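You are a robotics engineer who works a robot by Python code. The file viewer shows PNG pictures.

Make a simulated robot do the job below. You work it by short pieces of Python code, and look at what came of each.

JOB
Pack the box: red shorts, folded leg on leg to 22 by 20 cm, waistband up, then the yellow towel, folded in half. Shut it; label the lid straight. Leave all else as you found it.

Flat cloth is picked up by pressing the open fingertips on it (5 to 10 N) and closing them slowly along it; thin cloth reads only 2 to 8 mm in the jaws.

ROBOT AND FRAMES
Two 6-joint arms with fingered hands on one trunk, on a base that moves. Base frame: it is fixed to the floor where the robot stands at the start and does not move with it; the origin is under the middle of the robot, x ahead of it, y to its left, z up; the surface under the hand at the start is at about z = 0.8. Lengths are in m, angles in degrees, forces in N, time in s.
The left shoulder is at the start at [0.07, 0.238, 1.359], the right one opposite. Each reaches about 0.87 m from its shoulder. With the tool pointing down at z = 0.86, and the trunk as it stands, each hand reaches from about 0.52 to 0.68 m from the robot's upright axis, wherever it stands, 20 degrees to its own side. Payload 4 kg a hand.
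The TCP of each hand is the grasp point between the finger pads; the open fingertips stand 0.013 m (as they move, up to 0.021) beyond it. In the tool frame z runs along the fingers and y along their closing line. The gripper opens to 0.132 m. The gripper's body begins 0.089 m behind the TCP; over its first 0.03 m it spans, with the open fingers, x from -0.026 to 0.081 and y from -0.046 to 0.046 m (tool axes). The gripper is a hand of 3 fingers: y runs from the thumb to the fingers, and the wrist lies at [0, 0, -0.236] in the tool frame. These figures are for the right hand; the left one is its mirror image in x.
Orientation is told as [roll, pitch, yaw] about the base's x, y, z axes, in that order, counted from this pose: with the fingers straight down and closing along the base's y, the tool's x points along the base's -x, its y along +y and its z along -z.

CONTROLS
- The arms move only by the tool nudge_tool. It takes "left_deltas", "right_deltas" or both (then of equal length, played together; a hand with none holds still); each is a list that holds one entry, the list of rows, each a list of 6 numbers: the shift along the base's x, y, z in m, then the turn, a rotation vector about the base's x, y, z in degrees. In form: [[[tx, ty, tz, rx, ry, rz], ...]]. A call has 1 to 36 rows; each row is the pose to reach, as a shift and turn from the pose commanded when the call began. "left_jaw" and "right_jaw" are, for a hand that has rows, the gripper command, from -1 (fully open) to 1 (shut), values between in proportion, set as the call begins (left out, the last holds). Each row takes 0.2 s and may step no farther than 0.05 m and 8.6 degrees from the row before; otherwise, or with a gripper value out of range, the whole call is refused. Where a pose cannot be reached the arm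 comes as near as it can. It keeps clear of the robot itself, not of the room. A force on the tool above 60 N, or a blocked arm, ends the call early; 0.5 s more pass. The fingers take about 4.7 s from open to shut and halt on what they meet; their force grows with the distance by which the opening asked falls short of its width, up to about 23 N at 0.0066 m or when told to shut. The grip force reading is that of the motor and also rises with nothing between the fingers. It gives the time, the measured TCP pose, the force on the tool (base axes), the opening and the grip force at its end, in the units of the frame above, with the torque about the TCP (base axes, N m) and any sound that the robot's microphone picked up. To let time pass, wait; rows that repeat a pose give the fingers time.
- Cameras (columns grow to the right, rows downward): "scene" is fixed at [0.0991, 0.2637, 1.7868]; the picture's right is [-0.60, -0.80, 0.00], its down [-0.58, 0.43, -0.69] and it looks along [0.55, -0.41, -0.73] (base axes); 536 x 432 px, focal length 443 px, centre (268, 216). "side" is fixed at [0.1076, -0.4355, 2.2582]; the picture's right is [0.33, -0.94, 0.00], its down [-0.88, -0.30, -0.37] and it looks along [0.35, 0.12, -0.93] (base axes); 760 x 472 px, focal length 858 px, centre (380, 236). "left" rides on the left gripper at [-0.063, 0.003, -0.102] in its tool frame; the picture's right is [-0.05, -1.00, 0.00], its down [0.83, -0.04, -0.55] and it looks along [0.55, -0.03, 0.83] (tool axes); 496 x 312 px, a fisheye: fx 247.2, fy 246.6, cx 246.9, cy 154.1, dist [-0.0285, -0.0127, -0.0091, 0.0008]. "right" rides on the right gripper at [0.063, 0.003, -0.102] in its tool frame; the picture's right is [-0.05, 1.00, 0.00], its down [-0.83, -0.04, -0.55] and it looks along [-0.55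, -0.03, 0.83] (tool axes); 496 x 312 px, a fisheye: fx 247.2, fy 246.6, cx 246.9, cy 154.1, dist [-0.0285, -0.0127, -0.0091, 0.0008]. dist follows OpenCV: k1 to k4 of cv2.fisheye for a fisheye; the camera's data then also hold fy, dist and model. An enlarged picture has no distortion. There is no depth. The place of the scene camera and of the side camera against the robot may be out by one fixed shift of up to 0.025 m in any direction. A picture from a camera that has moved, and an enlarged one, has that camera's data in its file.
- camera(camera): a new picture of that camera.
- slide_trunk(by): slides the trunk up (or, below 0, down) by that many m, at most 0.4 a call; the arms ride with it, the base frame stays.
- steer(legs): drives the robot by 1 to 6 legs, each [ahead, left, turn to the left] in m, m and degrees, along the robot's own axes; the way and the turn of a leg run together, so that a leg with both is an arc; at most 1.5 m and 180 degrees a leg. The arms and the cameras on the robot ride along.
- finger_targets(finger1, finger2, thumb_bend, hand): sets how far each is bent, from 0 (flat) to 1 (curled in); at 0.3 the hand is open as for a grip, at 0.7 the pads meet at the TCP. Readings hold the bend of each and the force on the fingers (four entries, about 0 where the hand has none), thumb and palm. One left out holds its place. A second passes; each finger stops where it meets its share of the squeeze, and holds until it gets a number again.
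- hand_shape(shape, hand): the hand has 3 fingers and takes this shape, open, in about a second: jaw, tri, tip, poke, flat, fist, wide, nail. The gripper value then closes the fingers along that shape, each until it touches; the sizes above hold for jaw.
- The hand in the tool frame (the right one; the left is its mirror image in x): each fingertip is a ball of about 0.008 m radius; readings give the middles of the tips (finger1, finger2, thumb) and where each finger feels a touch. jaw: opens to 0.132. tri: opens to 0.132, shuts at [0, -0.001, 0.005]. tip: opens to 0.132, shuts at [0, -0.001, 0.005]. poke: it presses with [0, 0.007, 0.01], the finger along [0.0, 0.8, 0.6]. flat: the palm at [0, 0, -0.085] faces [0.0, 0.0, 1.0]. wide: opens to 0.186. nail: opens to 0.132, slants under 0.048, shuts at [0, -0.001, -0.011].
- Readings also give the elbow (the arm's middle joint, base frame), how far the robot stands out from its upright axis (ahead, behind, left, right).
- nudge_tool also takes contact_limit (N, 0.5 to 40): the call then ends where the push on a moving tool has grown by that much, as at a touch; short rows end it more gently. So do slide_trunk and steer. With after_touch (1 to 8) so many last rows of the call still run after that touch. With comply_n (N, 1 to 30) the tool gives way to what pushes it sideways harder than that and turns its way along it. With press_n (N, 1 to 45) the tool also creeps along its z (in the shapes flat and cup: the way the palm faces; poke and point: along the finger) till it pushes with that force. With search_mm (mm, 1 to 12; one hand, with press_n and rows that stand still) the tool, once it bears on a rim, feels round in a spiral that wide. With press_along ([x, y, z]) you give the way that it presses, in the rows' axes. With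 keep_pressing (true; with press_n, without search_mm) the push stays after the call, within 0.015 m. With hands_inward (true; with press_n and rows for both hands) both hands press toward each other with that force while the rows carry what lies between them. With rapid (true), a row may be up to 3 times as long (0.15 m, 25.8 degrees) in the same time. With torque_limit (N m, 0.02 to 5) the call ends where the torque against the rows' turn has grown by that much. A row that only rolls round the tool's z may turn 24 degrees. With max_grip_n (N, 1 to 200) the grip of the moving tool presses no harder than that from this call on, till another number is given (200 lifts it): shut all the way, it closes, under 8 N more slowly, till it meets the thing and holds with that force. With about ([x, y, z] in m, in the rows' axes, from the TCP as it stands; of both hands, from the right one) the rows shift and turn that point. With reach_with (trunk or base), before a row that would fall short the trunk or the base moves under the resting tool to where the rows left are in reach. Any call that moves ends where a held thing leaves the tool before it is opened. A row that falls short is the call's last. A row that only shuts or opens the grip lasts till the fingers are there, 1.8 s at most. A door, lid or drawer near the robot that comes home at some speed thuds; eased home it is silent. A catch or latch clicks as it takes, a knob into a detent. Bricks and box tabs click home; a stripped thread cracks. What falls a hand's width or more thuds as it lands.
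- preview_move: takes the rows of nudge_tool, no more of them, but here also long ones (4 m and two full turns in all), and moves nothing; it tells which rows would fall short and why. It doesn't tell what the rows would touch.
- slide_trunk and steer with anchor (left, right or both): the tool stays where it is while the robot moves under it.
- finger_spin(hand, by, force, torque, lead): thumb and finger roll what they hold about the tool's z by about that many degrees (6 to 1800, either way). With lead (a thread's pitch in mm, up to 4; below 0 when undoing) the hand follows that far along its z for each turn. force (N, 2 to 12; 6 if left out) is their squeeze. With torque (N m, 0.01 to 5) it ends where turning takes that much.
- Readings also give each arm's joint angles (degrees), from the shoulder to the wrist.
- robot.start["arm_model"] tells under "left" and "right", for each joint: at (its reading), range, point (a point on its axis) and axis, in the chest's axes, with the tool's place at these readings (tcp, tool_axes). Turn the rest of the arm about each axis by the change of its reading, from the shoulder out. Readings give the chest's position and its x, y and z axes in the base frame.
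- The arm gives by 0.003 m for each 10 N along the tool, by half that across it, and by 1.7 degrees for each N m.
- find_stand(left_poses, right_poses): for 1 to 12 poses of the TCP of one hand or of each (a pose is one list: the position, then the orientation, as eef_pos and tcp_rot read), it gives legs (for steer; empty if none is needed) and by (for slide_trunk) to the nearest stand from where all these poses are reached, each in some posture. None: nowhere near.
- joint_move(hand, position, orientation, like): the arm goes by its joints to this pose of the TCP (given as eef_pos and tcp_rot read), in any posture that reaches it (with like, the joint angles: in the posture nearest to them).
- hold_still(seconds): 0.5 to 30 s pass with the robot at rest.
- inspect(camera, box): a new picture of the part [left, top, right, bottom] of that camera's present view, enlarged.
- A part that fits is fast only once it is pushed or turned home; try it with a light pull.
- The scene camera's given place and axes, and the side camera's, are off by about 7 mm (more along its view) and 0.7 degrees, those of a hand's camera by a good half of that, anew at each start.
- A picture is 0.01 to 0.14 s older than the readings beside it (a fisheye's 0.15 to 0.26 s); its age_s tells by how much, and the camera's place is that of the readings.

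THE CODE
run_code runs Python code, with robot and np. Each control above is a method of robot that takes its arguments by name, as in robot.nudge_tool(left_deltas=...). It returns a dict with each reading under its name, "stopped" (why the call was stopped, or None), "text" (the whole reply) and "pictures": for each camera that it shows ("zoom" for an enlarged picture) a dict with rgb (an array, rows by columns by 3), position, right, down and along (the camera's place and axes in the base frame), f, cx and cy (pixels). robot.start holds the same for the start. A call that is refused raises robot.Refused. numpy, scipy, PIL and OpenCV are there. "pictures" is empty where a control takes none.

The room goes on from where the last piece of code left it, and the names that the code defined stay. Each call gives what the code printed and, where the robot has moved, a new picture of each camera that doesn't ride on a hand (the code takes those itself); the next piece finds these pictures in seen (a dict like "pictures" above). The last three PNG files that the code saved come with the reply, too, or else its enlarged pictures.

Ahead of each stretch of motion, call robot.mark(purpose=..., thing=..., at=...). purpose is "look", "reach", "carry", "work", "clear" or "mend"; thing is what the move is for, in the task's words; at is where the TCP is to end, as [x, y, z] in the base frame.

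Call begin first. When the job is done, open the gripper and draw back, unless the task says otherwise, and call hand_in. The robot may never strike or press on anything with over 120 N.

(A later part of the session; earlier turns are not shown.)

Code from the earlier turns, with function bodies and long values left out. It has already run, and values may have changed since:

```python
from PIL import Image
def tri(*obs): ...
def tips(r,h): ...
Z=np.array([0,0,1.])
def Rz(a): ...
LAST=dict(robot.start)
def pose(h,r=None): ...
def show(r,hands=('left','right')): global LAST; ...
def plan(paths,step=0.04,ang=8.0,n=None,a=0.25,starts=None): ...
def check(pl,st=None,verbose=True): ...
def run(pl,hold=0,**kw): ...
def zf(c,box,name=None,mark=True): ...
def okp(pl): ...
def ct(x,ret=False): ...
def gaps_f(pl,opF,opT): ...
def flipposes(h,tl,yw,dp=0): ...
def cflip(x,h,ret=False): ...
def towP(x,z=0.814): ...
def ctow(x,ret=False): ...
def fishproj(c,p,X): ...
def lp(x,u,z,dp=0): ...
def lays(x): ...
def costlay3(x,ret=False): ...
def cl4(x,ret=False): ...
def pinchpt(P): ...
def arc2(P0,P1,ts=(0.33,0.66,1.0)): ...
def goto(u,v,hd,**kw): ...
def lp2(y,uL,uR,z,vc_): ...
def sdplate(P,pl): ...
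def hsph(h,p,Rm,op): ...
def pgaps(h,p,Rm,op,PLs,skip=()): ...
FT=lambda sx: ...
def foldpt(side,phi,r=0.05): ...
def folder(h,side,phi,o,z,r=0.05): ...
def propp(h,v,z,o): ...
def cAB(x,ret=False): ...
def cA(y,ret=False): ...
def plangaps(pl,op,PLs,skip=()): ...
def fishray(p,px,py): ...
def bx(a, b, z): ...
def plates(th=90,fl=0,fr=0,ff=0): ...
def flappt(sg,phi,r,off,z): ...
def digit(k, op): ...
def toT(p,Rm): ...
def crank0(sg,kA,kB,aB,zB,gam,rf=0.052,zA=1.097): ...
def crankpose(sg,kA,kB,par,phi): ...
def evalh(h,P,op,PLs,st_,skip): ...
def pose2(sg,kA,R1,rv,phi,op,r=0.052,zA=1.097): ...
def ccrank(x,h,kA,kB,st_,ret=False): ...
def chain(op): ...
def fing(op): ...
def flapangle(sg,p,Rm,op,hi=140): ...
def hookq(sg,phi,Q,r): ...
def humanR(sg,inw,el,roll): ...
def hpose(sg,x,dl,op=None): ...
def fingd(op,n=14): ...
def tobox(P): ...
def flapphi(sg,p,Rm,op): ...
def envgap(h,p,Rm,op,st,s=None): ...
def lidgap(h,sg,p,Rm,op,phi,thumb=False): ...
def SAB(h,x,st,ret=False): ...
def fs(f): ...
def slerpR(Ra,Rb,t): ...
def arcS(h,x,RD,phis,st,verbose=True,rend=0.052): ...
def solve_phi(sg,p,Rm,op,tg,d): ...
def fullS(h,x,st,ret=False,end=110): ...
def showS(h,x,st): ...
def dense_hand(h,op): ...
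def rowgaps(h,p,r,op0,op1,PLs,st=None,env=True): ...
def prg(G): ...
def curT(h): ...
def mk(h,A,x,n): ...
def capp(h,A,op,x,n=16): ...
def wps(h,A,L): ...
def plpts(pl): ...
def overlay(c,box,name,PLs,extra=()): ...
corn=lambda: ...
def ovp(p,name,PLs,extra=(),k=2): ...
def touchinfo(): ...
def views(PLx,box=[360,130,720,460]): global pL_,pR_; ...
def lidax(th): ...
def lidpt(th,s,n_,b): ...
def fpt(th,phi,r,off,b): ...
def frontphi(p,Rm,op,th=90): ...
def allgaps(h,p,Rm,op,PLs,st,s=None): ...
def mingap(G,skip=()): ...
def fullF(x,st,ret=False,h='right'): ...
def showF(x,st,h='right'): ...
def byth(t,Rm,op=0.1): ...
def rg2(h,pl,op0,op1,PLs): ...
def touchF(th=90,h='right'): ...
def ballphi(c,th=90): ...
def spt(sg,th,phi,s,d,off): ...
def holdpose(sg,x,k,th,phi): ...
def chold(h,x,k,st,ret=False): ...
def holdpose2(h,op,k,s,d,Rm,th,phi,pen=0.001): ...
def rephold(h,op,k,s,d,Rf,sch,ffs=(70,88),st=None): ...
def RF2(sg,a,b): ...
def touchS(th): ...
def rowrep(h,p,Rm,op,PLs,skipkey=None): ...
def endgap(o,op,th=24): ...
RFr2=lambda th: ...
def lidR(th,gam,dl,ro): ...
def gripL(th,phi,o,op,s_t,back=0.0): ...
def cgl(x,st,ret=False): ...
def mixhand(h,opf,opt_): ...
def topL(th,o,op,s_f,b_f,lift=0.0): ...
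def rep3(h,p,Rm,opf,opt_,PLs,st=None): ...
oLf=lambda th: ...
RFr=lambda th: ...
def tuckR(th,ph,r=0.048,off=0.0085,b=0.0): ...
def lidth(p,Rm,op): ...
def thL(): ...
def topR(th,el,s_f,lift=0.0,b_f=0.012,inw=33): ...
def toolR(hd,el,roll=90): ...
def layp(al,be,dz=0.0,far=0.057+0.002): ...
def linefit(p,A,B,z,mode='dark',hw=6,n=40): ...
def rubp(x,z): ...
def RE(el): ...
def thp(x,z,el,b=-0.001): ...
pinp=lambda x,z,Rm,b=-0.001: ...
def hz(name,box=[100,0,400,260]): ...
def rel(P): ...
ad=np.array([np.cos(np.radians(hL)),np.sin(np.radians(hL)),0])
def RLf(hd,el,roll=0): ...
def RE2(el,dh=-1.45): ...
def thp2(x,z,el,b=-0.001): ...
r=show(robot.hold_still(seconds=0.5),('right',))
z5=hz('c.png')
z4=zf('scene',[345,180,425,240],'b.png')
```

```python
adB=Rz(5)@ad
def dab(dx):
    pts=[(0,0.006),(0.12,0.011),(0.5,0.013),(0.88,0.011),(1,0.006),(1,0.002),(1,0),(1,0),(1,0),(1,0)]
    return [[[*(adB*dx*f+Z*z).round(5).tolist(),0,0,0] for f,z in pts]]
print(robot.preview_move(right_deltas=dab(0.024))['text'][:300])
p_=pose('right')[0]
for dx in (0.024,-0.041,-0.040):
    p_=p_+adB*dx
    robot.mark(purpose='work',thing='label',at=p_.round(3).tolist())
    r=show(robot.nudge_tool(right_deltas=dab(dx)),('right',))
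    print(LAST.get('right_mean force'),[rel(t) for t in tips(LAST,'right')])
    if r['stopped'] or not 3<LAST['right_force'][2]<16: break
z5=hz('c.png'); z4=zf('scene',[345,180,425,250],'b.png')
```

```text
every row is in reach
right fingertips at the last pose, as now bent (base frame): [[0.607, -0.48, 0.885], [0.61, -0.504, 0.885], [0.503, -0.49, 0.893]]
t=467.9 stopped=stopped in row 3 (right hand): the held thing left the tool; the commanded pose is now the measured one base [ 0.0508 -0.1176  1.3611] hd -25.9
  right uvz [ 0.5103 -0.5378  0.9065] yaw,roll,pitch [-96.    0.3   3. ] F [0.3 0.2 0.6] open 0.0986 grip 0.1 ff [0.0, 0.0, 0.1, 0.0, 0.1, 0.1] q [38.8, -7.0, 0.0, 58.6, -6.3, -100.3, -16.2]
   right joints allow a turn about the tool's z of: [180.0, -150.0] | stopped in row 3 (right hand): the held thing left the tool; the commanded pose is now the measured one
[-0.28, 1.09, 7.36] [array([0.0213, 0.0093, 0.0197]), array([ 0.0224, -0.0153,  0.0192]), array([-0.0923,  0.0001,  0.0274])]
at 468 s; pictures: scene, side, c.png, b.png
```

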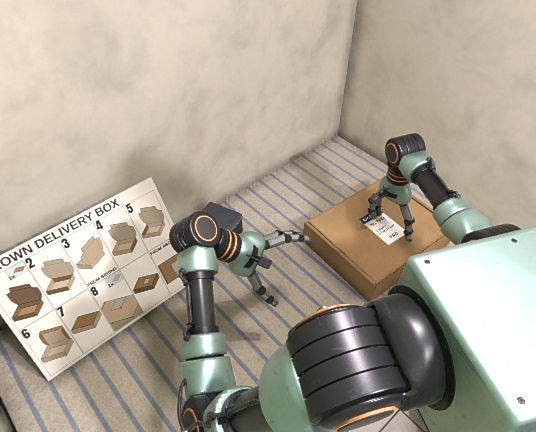

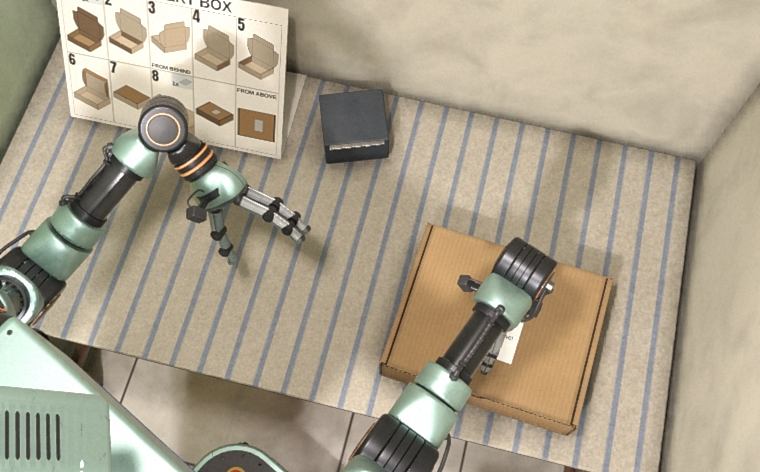

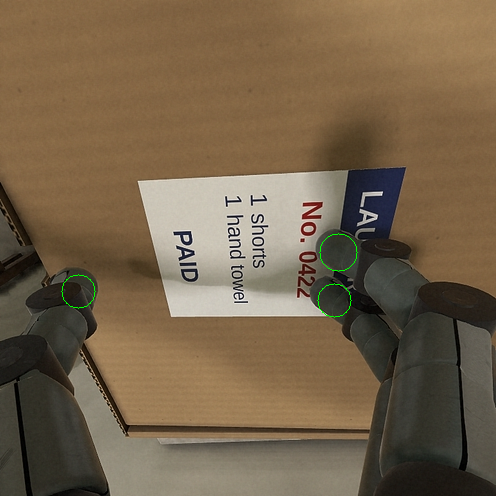

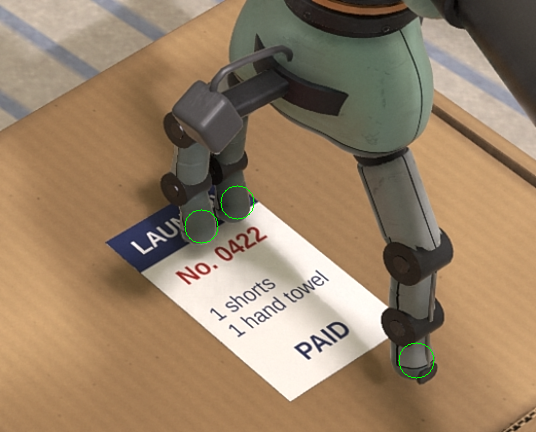

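```python
first=[[[*(adB*0.011*f+Z*z).round(5).tolist(),0,0,0] for f,z in [(0.5,-0.001),(0.9,-0.004),(1,-0.008),(1,-0.011),(1,-0.012),(1,-0.012),(1,-0.012),(1,-0.012)]]]
p_=pose('right')[0]+adB*0.011-Z*0.009
for rows,dx in ((first,0),(dab(-0.040),-0.040),(dab(-0.040),-0.040)):
    p_=p_+adB*dx
    robot.mark(purpose='work',thing='label',at=p_.round(3).tolist())
    r=show(robot.nudge_tool(right_deltas=rows),('right',))
    print(LAST.get('right_mean force'),[rel(t) for t in tips(LAST,'right')])
    if r['stopped'] or not 3<LAST['right_force'][2]<16: break
z5=hz('c.png'); z4=zf('scene',[345,180,425,250],'b.png')
```

```text
t=469.9 stopped=None base [ 0.0503 -0.1169  1.3611] hd -25.9
  right uvz [ 0.5219 -0.5386  0.897 ] yaw,roll,pitch [-95.9   0.3   2.6] F [0.4 0.9 4.5] open 0.0984 grip 2.3 ff [0.0, 4.0, 0.0, 0.1, 0.0, 0.1] q [41.4, -7.1, 0.0, 52.3, -6.0, -96.3, -15.5]
   right joints allow a turn about the tool's z of: [180.0, -150.0]
[0.43, 0.95, 3.41] [array([0.0326, 0.0093, 0.0113]), array([ 0.0317, -0.0148,  0.0108]), array([-0.0798, -0.0005,  0.0177])]
t=472.0 stopped=None base [ 0.0504 -0.1172  1.3611] hd -25.9
  right uvz [ 0.4815 -0.5353  0.8959] yaw,roll,pitch [-95.9   0.4   2.8] F [0.1 0.6 3.2] open 0.0978 grip 1.3 ff [2.7, 0.1, 0.1, 0.1, 0.0, 0.0] q [32.3, -6.3, 0.0, 67.5, -6.2, -102.5, -17.5]
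   right joints allow a turn about the tool's z of: [190.0, -150.0]
[0.42, 0.69, 2.36] [array([-0.008 ,  0.0096,  0.0101]), array([-0.0093, -0.0151,  0.01  ]), array([-0.1204, -0.0002,  0.0169])]
t=474.7 stopped=None base [ 0.0503 -0.1174  1.3611] hd -25.9
  right uvz [ 0.441  -0.5324  0.8948] yaw,roll,pitch [-96.    0.3   2.8] F [ 0.6 -0.4  2.8] open 0.0984 grip 1.2 ff [0.6, 1.7, 0.1, 0.0, 0.1, 0.0] q [24.7, -5.2, 0.0, 79.5, -5.8, -106.7, -18.9]
   right joints allow a turn about the tool's z of: [190.0, -150.0]
[0.39, -0.13, 1.68] [array([-0.0486,  0.0093,  0.009 ]), array([-0.0499, -0.0154,  0.0089]), array([-0.1618,  0.0006,  0.016 ])]
at 475 s; pictures: scene, side, c.png, b.png
```

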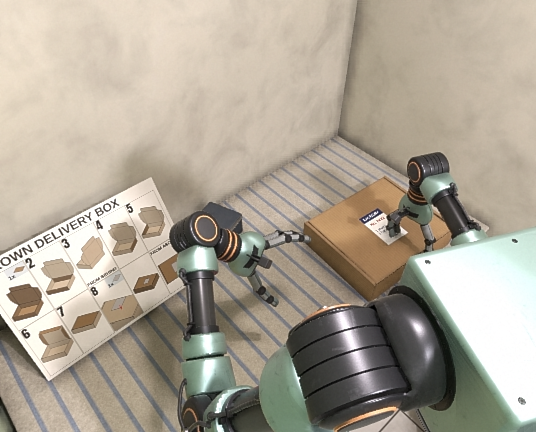

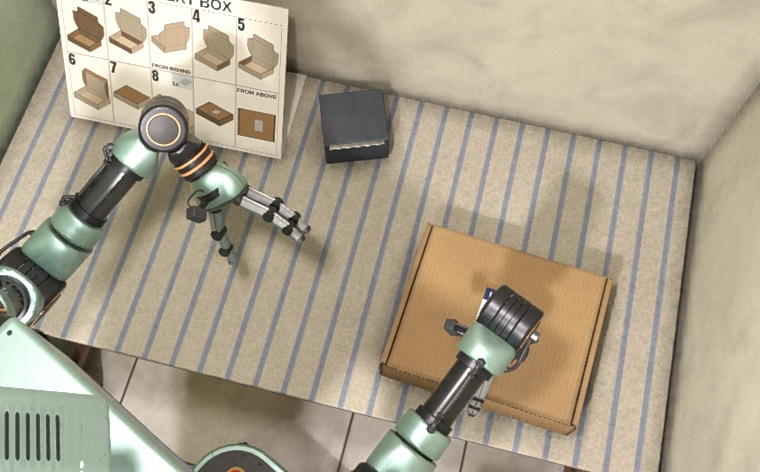

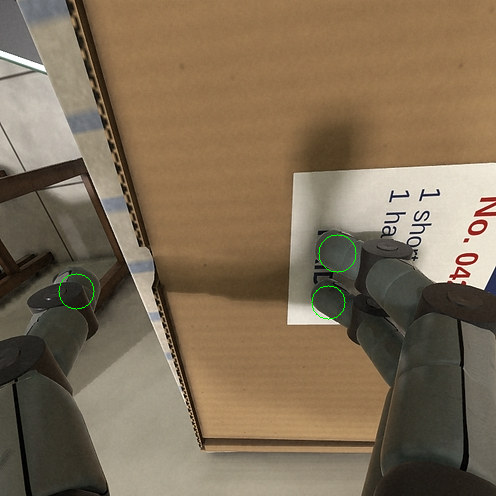

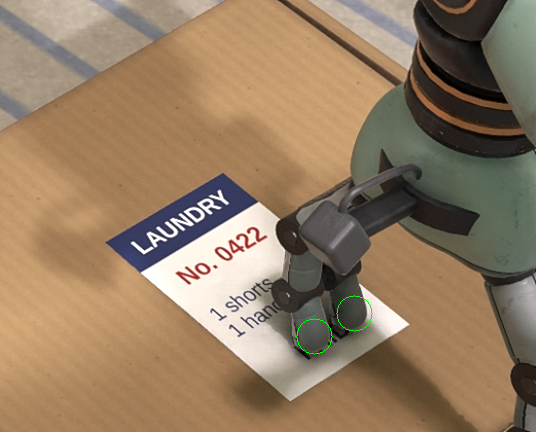

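```python
def hop(dx,dz):
    pts=[(0,0.007),(0.12,0.012),(0.5,0.014),(0.88,0.012),(1,0.007+dz),(1,0.002+dz),(1,dz),(1,dz),(1,dz),(1,dz)]
    return [[[*(adB*dx*f+Z*z).round(5).tolist(),0,0,0] for f,z in pts]]
robot.mark(purpose='work',thing='label',at=LAST['right_eef_pos'])
r=show(robot.nudge_tool(right_deltas=[[[0,0,0,0,0,0]]*6],press_n=9),('right',))
print(LAST.get('right_mean force'),[rel(t) for t in tips(LAST,'right')])
p_=pose('right')[0]
for dx in (0.041,0.041):
    p_=p_+adB*dx
    robot.mark(purpose='work',thing='label',at=p_.round(3).tolist())
    r=show(robot.nudge_tool(right_deltas=hop(dx,0.0005)),('right',))
    print(LAST.get('right_mean force'),[rel(t) for t in tips(LAST,'right')])
    if r['stopped'] or not 5<LAST['right_force'][2]<16: break
z5=hz('c.png'); z4=zf('scene',[345,180,425,250],'b.png')
```

```text
t=476.0 stopped=None base [ 0.0487 -0.1168  1.3611] hd -25.9
  right uvz [ 0.4407 -0.5321  0.8945] yaw,roll,pitch [-96.1   0.1   2.3] F [-2.4 -0.7  8.7] open 0.099 grip 4.1 ff [3.7, 4.9, 0.0, 0.0, 0.1, 0.0] q [24.4, -5.2, 0.0, 79.7, -5.7, -106.2, -18.9]
   right joints allow a turn about the tool's z of: [190.0, -150.0]
[-0.68, -1.09, 7.9] [array([-0.0475,  0.0089,  0.0092]), array([-0.0502, -0.0153,  0.009 ]), array([-0.1608,  0.0004,  0.0151])]
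t=476.9 stopped=stopped in row 3 (right hand): the held thing left the tool; the commanded pose is now the measured one base [ 0.0508 -0.1173  1.3611] hd -25.9
  right uvz [ 0.4551 -0.5328  0.9042] yaw,roll,pitch [-95.9   0.4   3. ] F [0.4 0.1 0.3] open 0.098 grip 0.1 ff [0.0, 0.0, 0.0, 0.0, 0.1, 0.0] q [27.5, -5.8, 0.0, 76.8, -6.2, -107.1, -18.6]
   right joints allow a turn about the tool's z of: [190.0, -150.0] | stopped in row 3 (right hand): the held thing left the tool; the commanded pose is now the measured one
[-0.68, -1.09, 7.9] [array([-0.0344,  0.0098,  0.0184]), array([-0.0304, -0.0152,  0.0175]), array([-0.1472,  0.0005,  0.0248])]
at 477 s; pictures: scene, side, c.png, b.png
```

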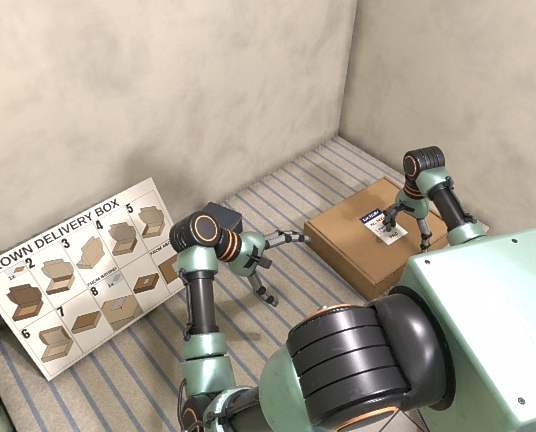

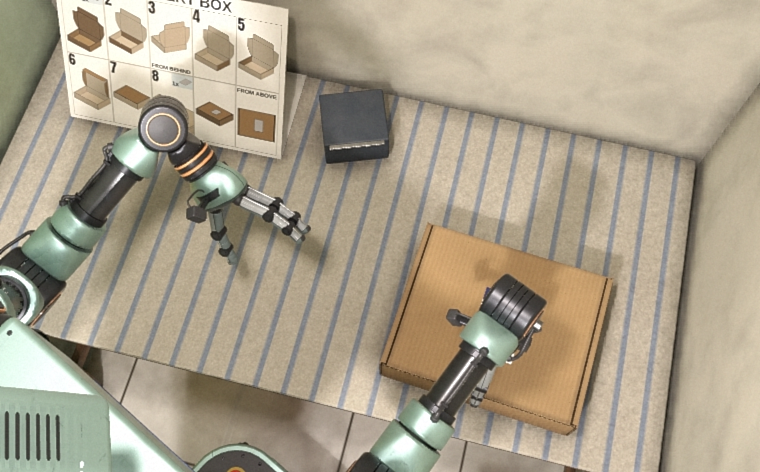

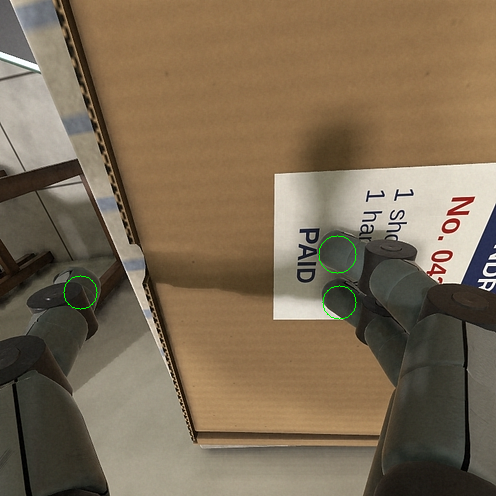

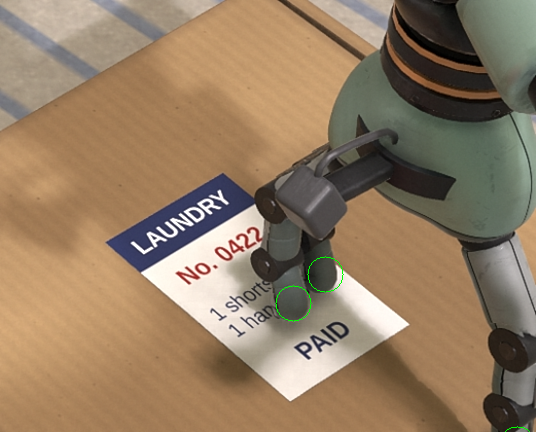

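```python
rows=[[[*(adB*0.065*f+Z*z).round(5).tolist(),0,0,0] for f,z in [(0.15,0.002),(0.45,0.004),(0.78,0.003),(0.96,0.0),(1,-0.004),(1,-0.006)]]]
print(robot.preview_move(right_deltas=rows)['text'][:200])
robot.mark(purpose='work',thing='label',at=(pose('right')[0]+adB*0.065-Z*0.007).round(3).tolist())
r=show(robot.nudge_tool(right_deltas=rows),('right',))
r=show(robot.nudge_tool(right_deltas=[[[0,0,0,0,0,0]]*7],press_n=9),('right',))
print(LAST.get('right_mean force'),[rel(t) for t in tips(LAST,'right')])
z4=zf('scene',[300,165,470,305],'b.png')
# withdrawal
pR,RR_=curT('right')
for tgt,e in [((0.40,-0.47,1.08),70),((0.42,-0.50,1.08),70),((0.45,-0.62,1.08),75),((0.40,-0.62,1.08),70)]:
    pl=plan({'right':[toT(pR+Z*0.035-ad*0.004,RR_),toT(np.array(tgt),Rz(-15)@RE2(e))]},step=0.03,ang=6)
    print(tgt,check(pl))
```

```text
every row is in reach
right fingertips at the last pose, as now bent (base frame): [[0.606, -0.479, 0.892], [0.61, -0.503, 0.892], [0.494, -0.489, 0.899]]
t=478.5 stopped=None base [ 0.0509 -0.1177  1.3611] hd -25.9
  right uvz [ 0.5203 -0.538   0.8985] yaw,roll,pitch [-96.    0.3   3. ] F [0.  0.3 0.6] open 0.098 grip 0.1 ff [0.0, 0.1, 0.0, 0.1, 0.0, 0.0] q [41.1, -7.2, 0.0, 53.1, -6.1, -97.2, -15.5]
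   right joints allow a turn about the tool's z of: [180.0, -150.0]
t=480.0 stopped=None base [ 0.0494 -0.1165  1.3612] hd -25.9
  right uvz [ 0.5214 -0.5378  0.896 ] yaw,roll,pitch [-95.9   0.2   2. ] F [-0.   0.7  9.5] open 0.0975 grip 3.9 ff [6.3, 2.4, 0.0, 0.0, 0.0, 0.0] q [40.8, -7.1, 0.0, 53.2, -5.8, -96.0, -15.6]
   right joints allow a turn about the tool's z of: [180.0, -150.0]
[0.15, 0.51, 7.14] [array([0.031 , 0.0102, 0.0103]), array([ 0.0354, -0.0137,  0.0097]), array([-0.0806,  0.0007,  0.0154])]
 plan right rows 12 margin -35 maxdq 10 v range -0.54 -0.28 bad [6, 7, 8, 9, 10, 11] qend [  14.  -26.  128.  -28. -118.  -22.] elbow [ 0.16 -0.28  1.09]
(0.4, -0.47, 1.08) False
 plan right rows 11 margin -12 maxdq 10 v range -0.54 -0.34 bad [6, 7, 8, 9, 10] qend [  19.  -15.  122.  -16. -120.  -13.] elbow [ 0.16 -0.34  1.08]
(0.42, -0.5, 1.08) False
 plan right rows 11 margin -3 maxdq 8 v range -0.60 -0.42 bad [7, 8, 9, 10] qend [  34.    9.  100.   11. -118.   -3.] elbow [ 0.17 -0.49  1.11]
(0.45, -0.62, 1.08) False
 plan right rows 13 margin -2 maxdq 8 v range -0.59 -0.42 bad [7, 8, 9, 10, 11, 12] qend [  24.   18.  114.   22. -116.    4.] elbow [ 0.1  -0.52  1.09]
(0.4, -0.62, 1.08) False
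at 480 s; pictures: scene, side, b.png
```

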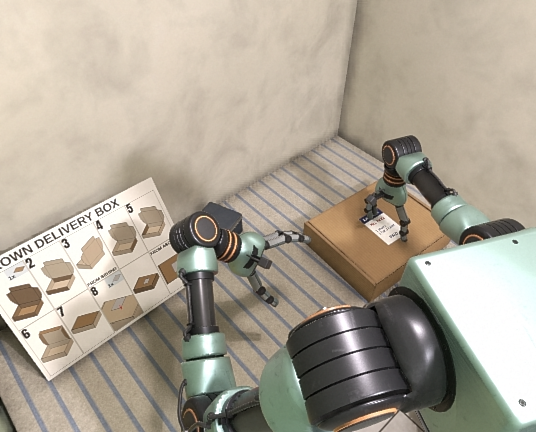

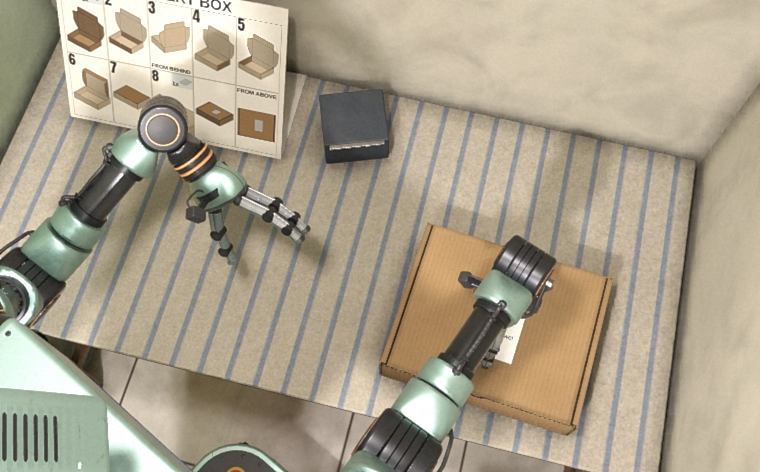

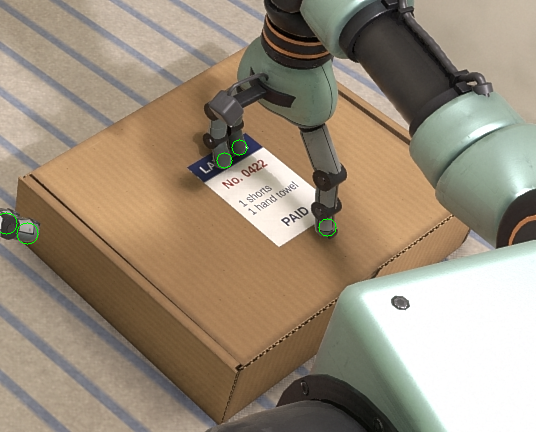

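```python
for tgt,e,dh in [((0.44,-0.67,1.06),58,-22),((0.42,-0.66,1.05),58,-22)]:
    pl=plan({'right':[toT(pR+Z*0.035-ad*0.004,Rz(0)@RE2(88)),toT(np.array(tgt),Rz(dh)@RE2(e))]},step=0.028,ang=5)
    ok=check(pl) and okp(pl); print(tgt,ok)
    if ok: break
assert ok
rg2('right',pl,0.098,0.132,{})
robot.mark(purpose='clear',thing='label',at=pl['right'][0][-1].round(3).tolist())
r=run(pl,right_jaw=-1)
z3=zf('side',[365,210,625,455],'a.png',mark=False); z4=zf('scene',[295,165,470,306],'b.png',mark=False)
```

```text
plan right rows 14 margin 10 maxdq 8 v range -0.61 -0.41 bad [] qend [ 21.  20. 108.  19. -96.   8.] elbow [ 0.08 -0.52  1.09]
(0.44, -0.67, 1.06) True
bw:32 bw:36 bw:48 bw:66 bw:87 front:103 front:109 front:116 front:122 front:127 front:131 sidetab:125 sidetab:122 sidetab:122
t=483.4 stopped=None base [ 0.0499 -0.118   1.3611] hd -25.9
  right uvz [ 0.4378 -0.6702  1.0554] yaw,roll,pitch [-114.4  -13.7  -28.3] F [0.2 0.3 0.5] open 0.1317 grip 0.1 ff [0.0, 0.0, 0.0, 0.0, 0.0, 0.1] q [19.9, 20.9, 0.0, 108.7, 19.7, -96.2, 8.5]
   right joints allow a turn about the tool's z of: [160.0, -180.0]
at 483 s; pictures: scene, side, a.png, b.png
```

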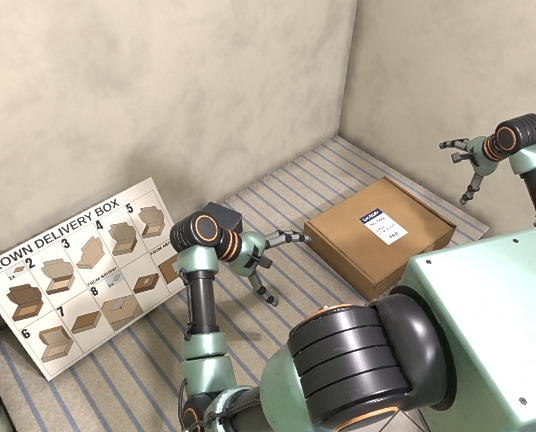

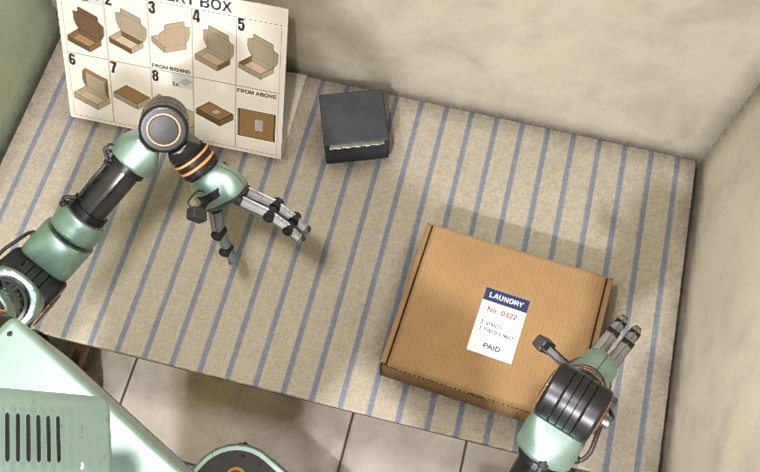

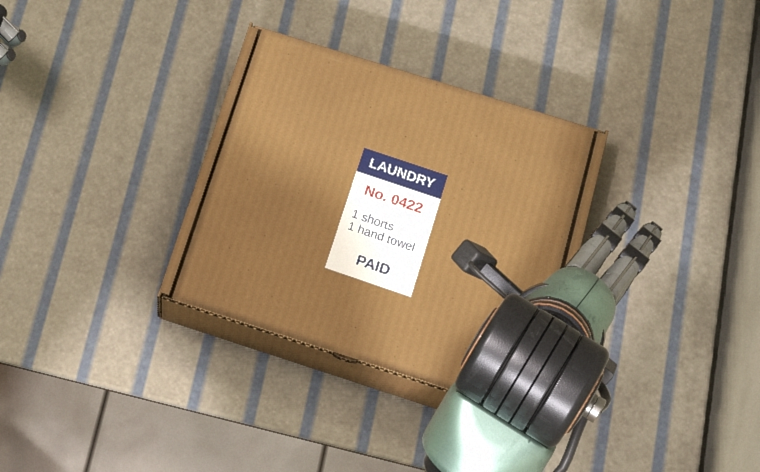

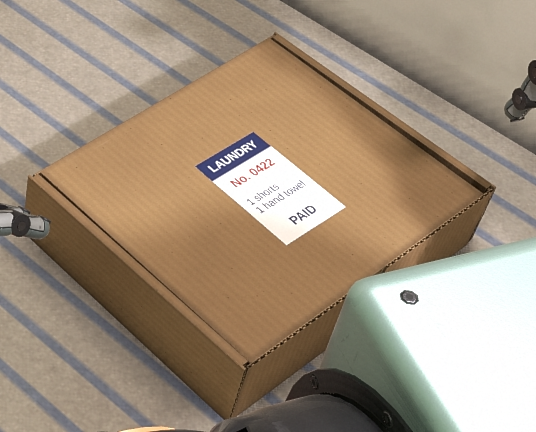

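```python
r=show(robot.hold_still(seconds=3))
z3=zf('side',[365,210,625,455],mark=False); z4=zf('scene',[295,165,470,306],mark=False)
print('label left',linefit(z3,(325,269),(357,172),0.880,'edge',hw=3),'right',linefit(z3,(411,297),(440,198),0.880,'edge',hw=3),'lid',linefit(z3,(172,297),(260,30),0.879))
cs=[]
for a_,b_ in [((365,149),(196,166)),((447,175),(254,132)),((411,297),(345,207)),((325,269),(286,245))]:
    X,e=tri((z3,*a_),(z4,*b_)); cs.append(rel(X)); print(rel(X),np.round(e,4))
print('centre',np.mean(cs,0))
for nm,a_,b_ in [('lid BL',(260,30),(41,176)),('lid FL',(172,297),(244,364))]:
    X,e=tri((z3,*a_),(z4,*b_)); print(nm,rel(X),np.round(e,4))
s0=robot.start['pictures']
for c,n in (('side','a.png'),('scene','b.png')):
    now=robot.camera(camera=c)['pictures'][c]['rgb']
    Image.fromarray(np.vstack([s0[c]['rgb'],now]) if c=='side' else np.hstack([s0[c]['rgb'],now])).save(n)
z7=zf('side',[370,345,530,430],'c.png',mark=False)
```

```text
t=486.4 stopped=None base [ 0.0499 -0.1181  1.3611] hd -25.9
  left uvz [ 0.5112 -0.1558  1.0295] yaw,roll,pitch [173.7 -41.3  29.6] F [-0.7  1.2  1.2] open 0.13 grip 0.2 ff [0.0, 0.0, 0.0, 0.0, 0.1, 0.0] q [9.3, 24.5, 0.0, 106.9, 77.5, -103.0, -34.2]
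  right uvz [ 0.4378 -0.6702  1.0553] yaw,roll,pitch [-114.4  -13.7  -28.3] F [0.2 0.1 0.5] open 0.1317 grip 0.0 ff [0.1, 0.0, 0.0, 0.0, 0.1, 0.1] q [19.9, 20.8, 0.0, 108.7, 19.7, -96.2, 8.5]
label left (-5.48, array([ 0.5142, -0.4989]), 6e-05) right (-5.59, array([ 0.5082, -0.5753]), 5e-05) lid (-4.28, array([ 0.5396, -0.3822]), 3e-05)
[0.0508 0.0343 0.0002] [0.0005 0.0005]
[ 0.0495 -0.0402  0.0008] [0.0002 0.0002]
[-0.0637 -0.0389 -0.0025] [0.0005 0.0005]
[-0.0631  0.0374 -0.0017] [0.0011 0.0011]
centre [-0.0066 -0.0018 -0.0008]
lid BL [ 0.1296  0.155  -0.002 ] [0.0009 0.0009]
lid FL [-0.1259  0.1543 -0.0083] [0.0014 0.0014]
at 486 s; pictures: scene, side, a.png, b.png, c.png
```

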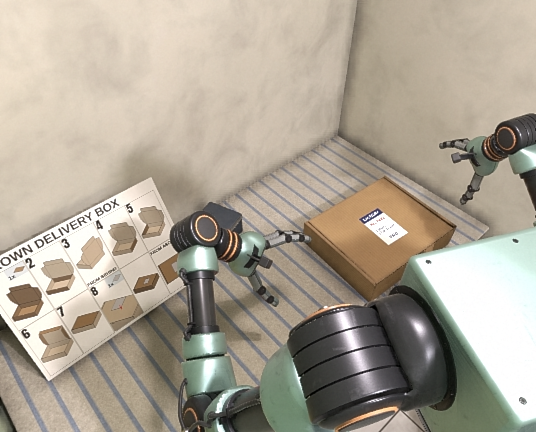

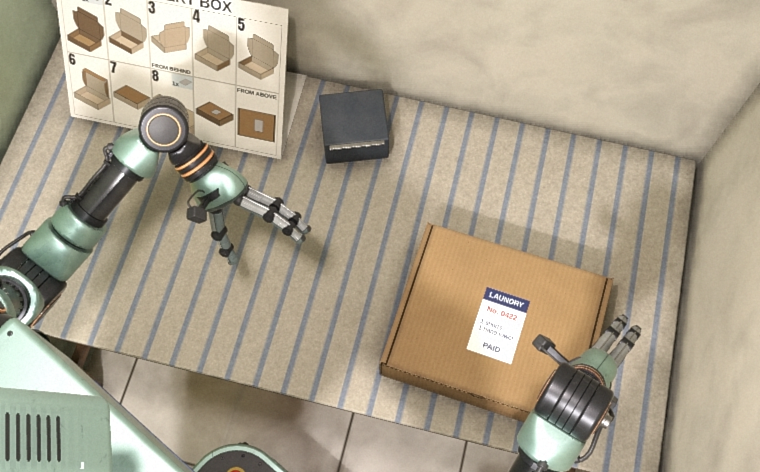

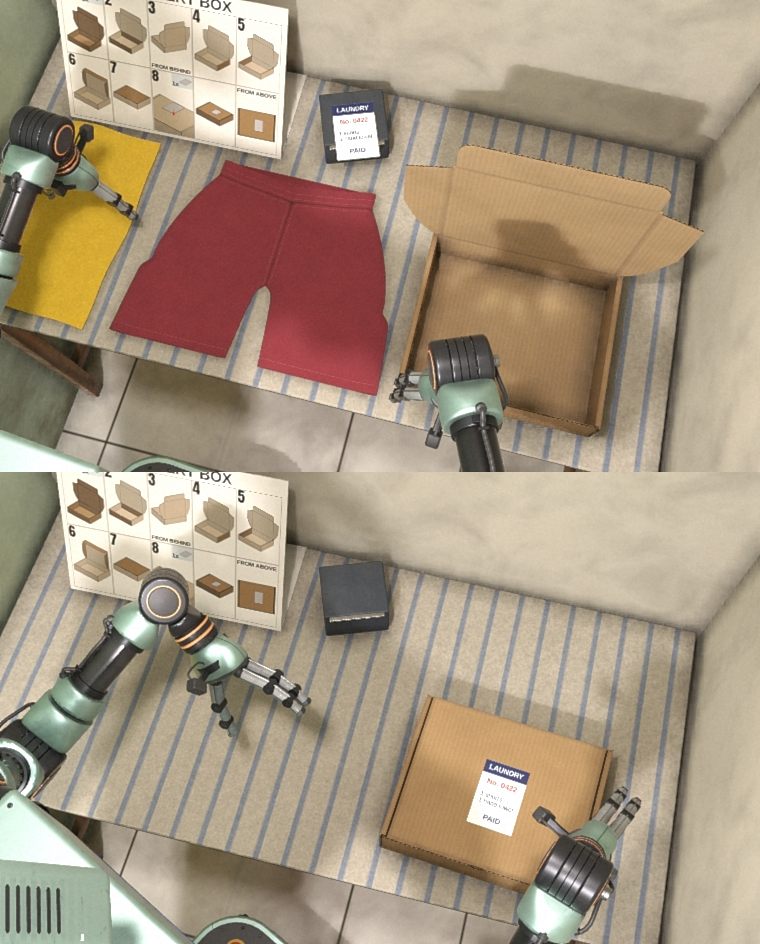

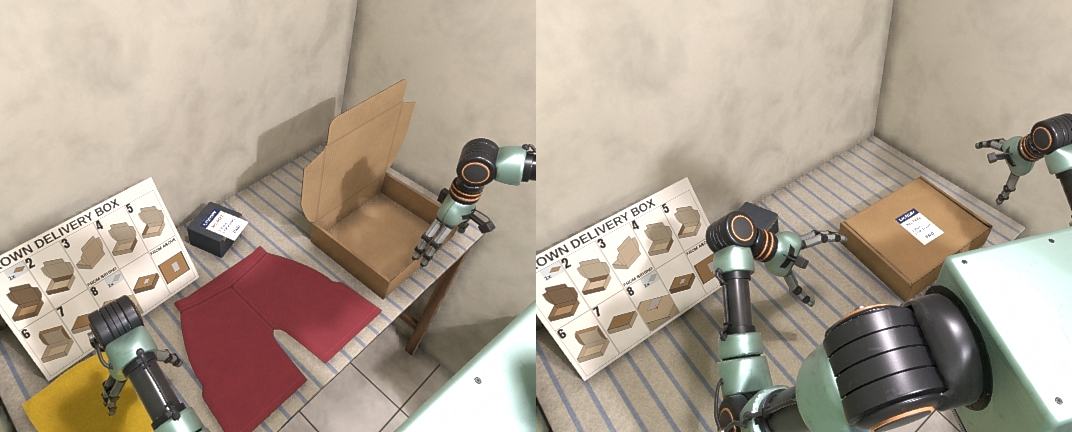

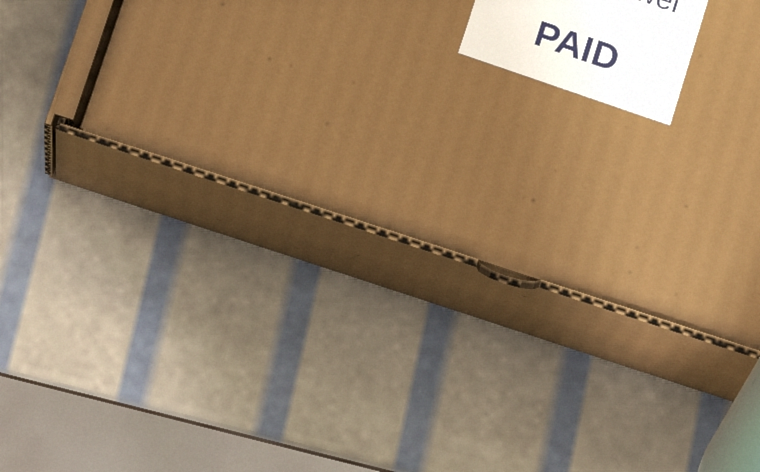

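Request:
hand_in()

```text
Handed in.
```

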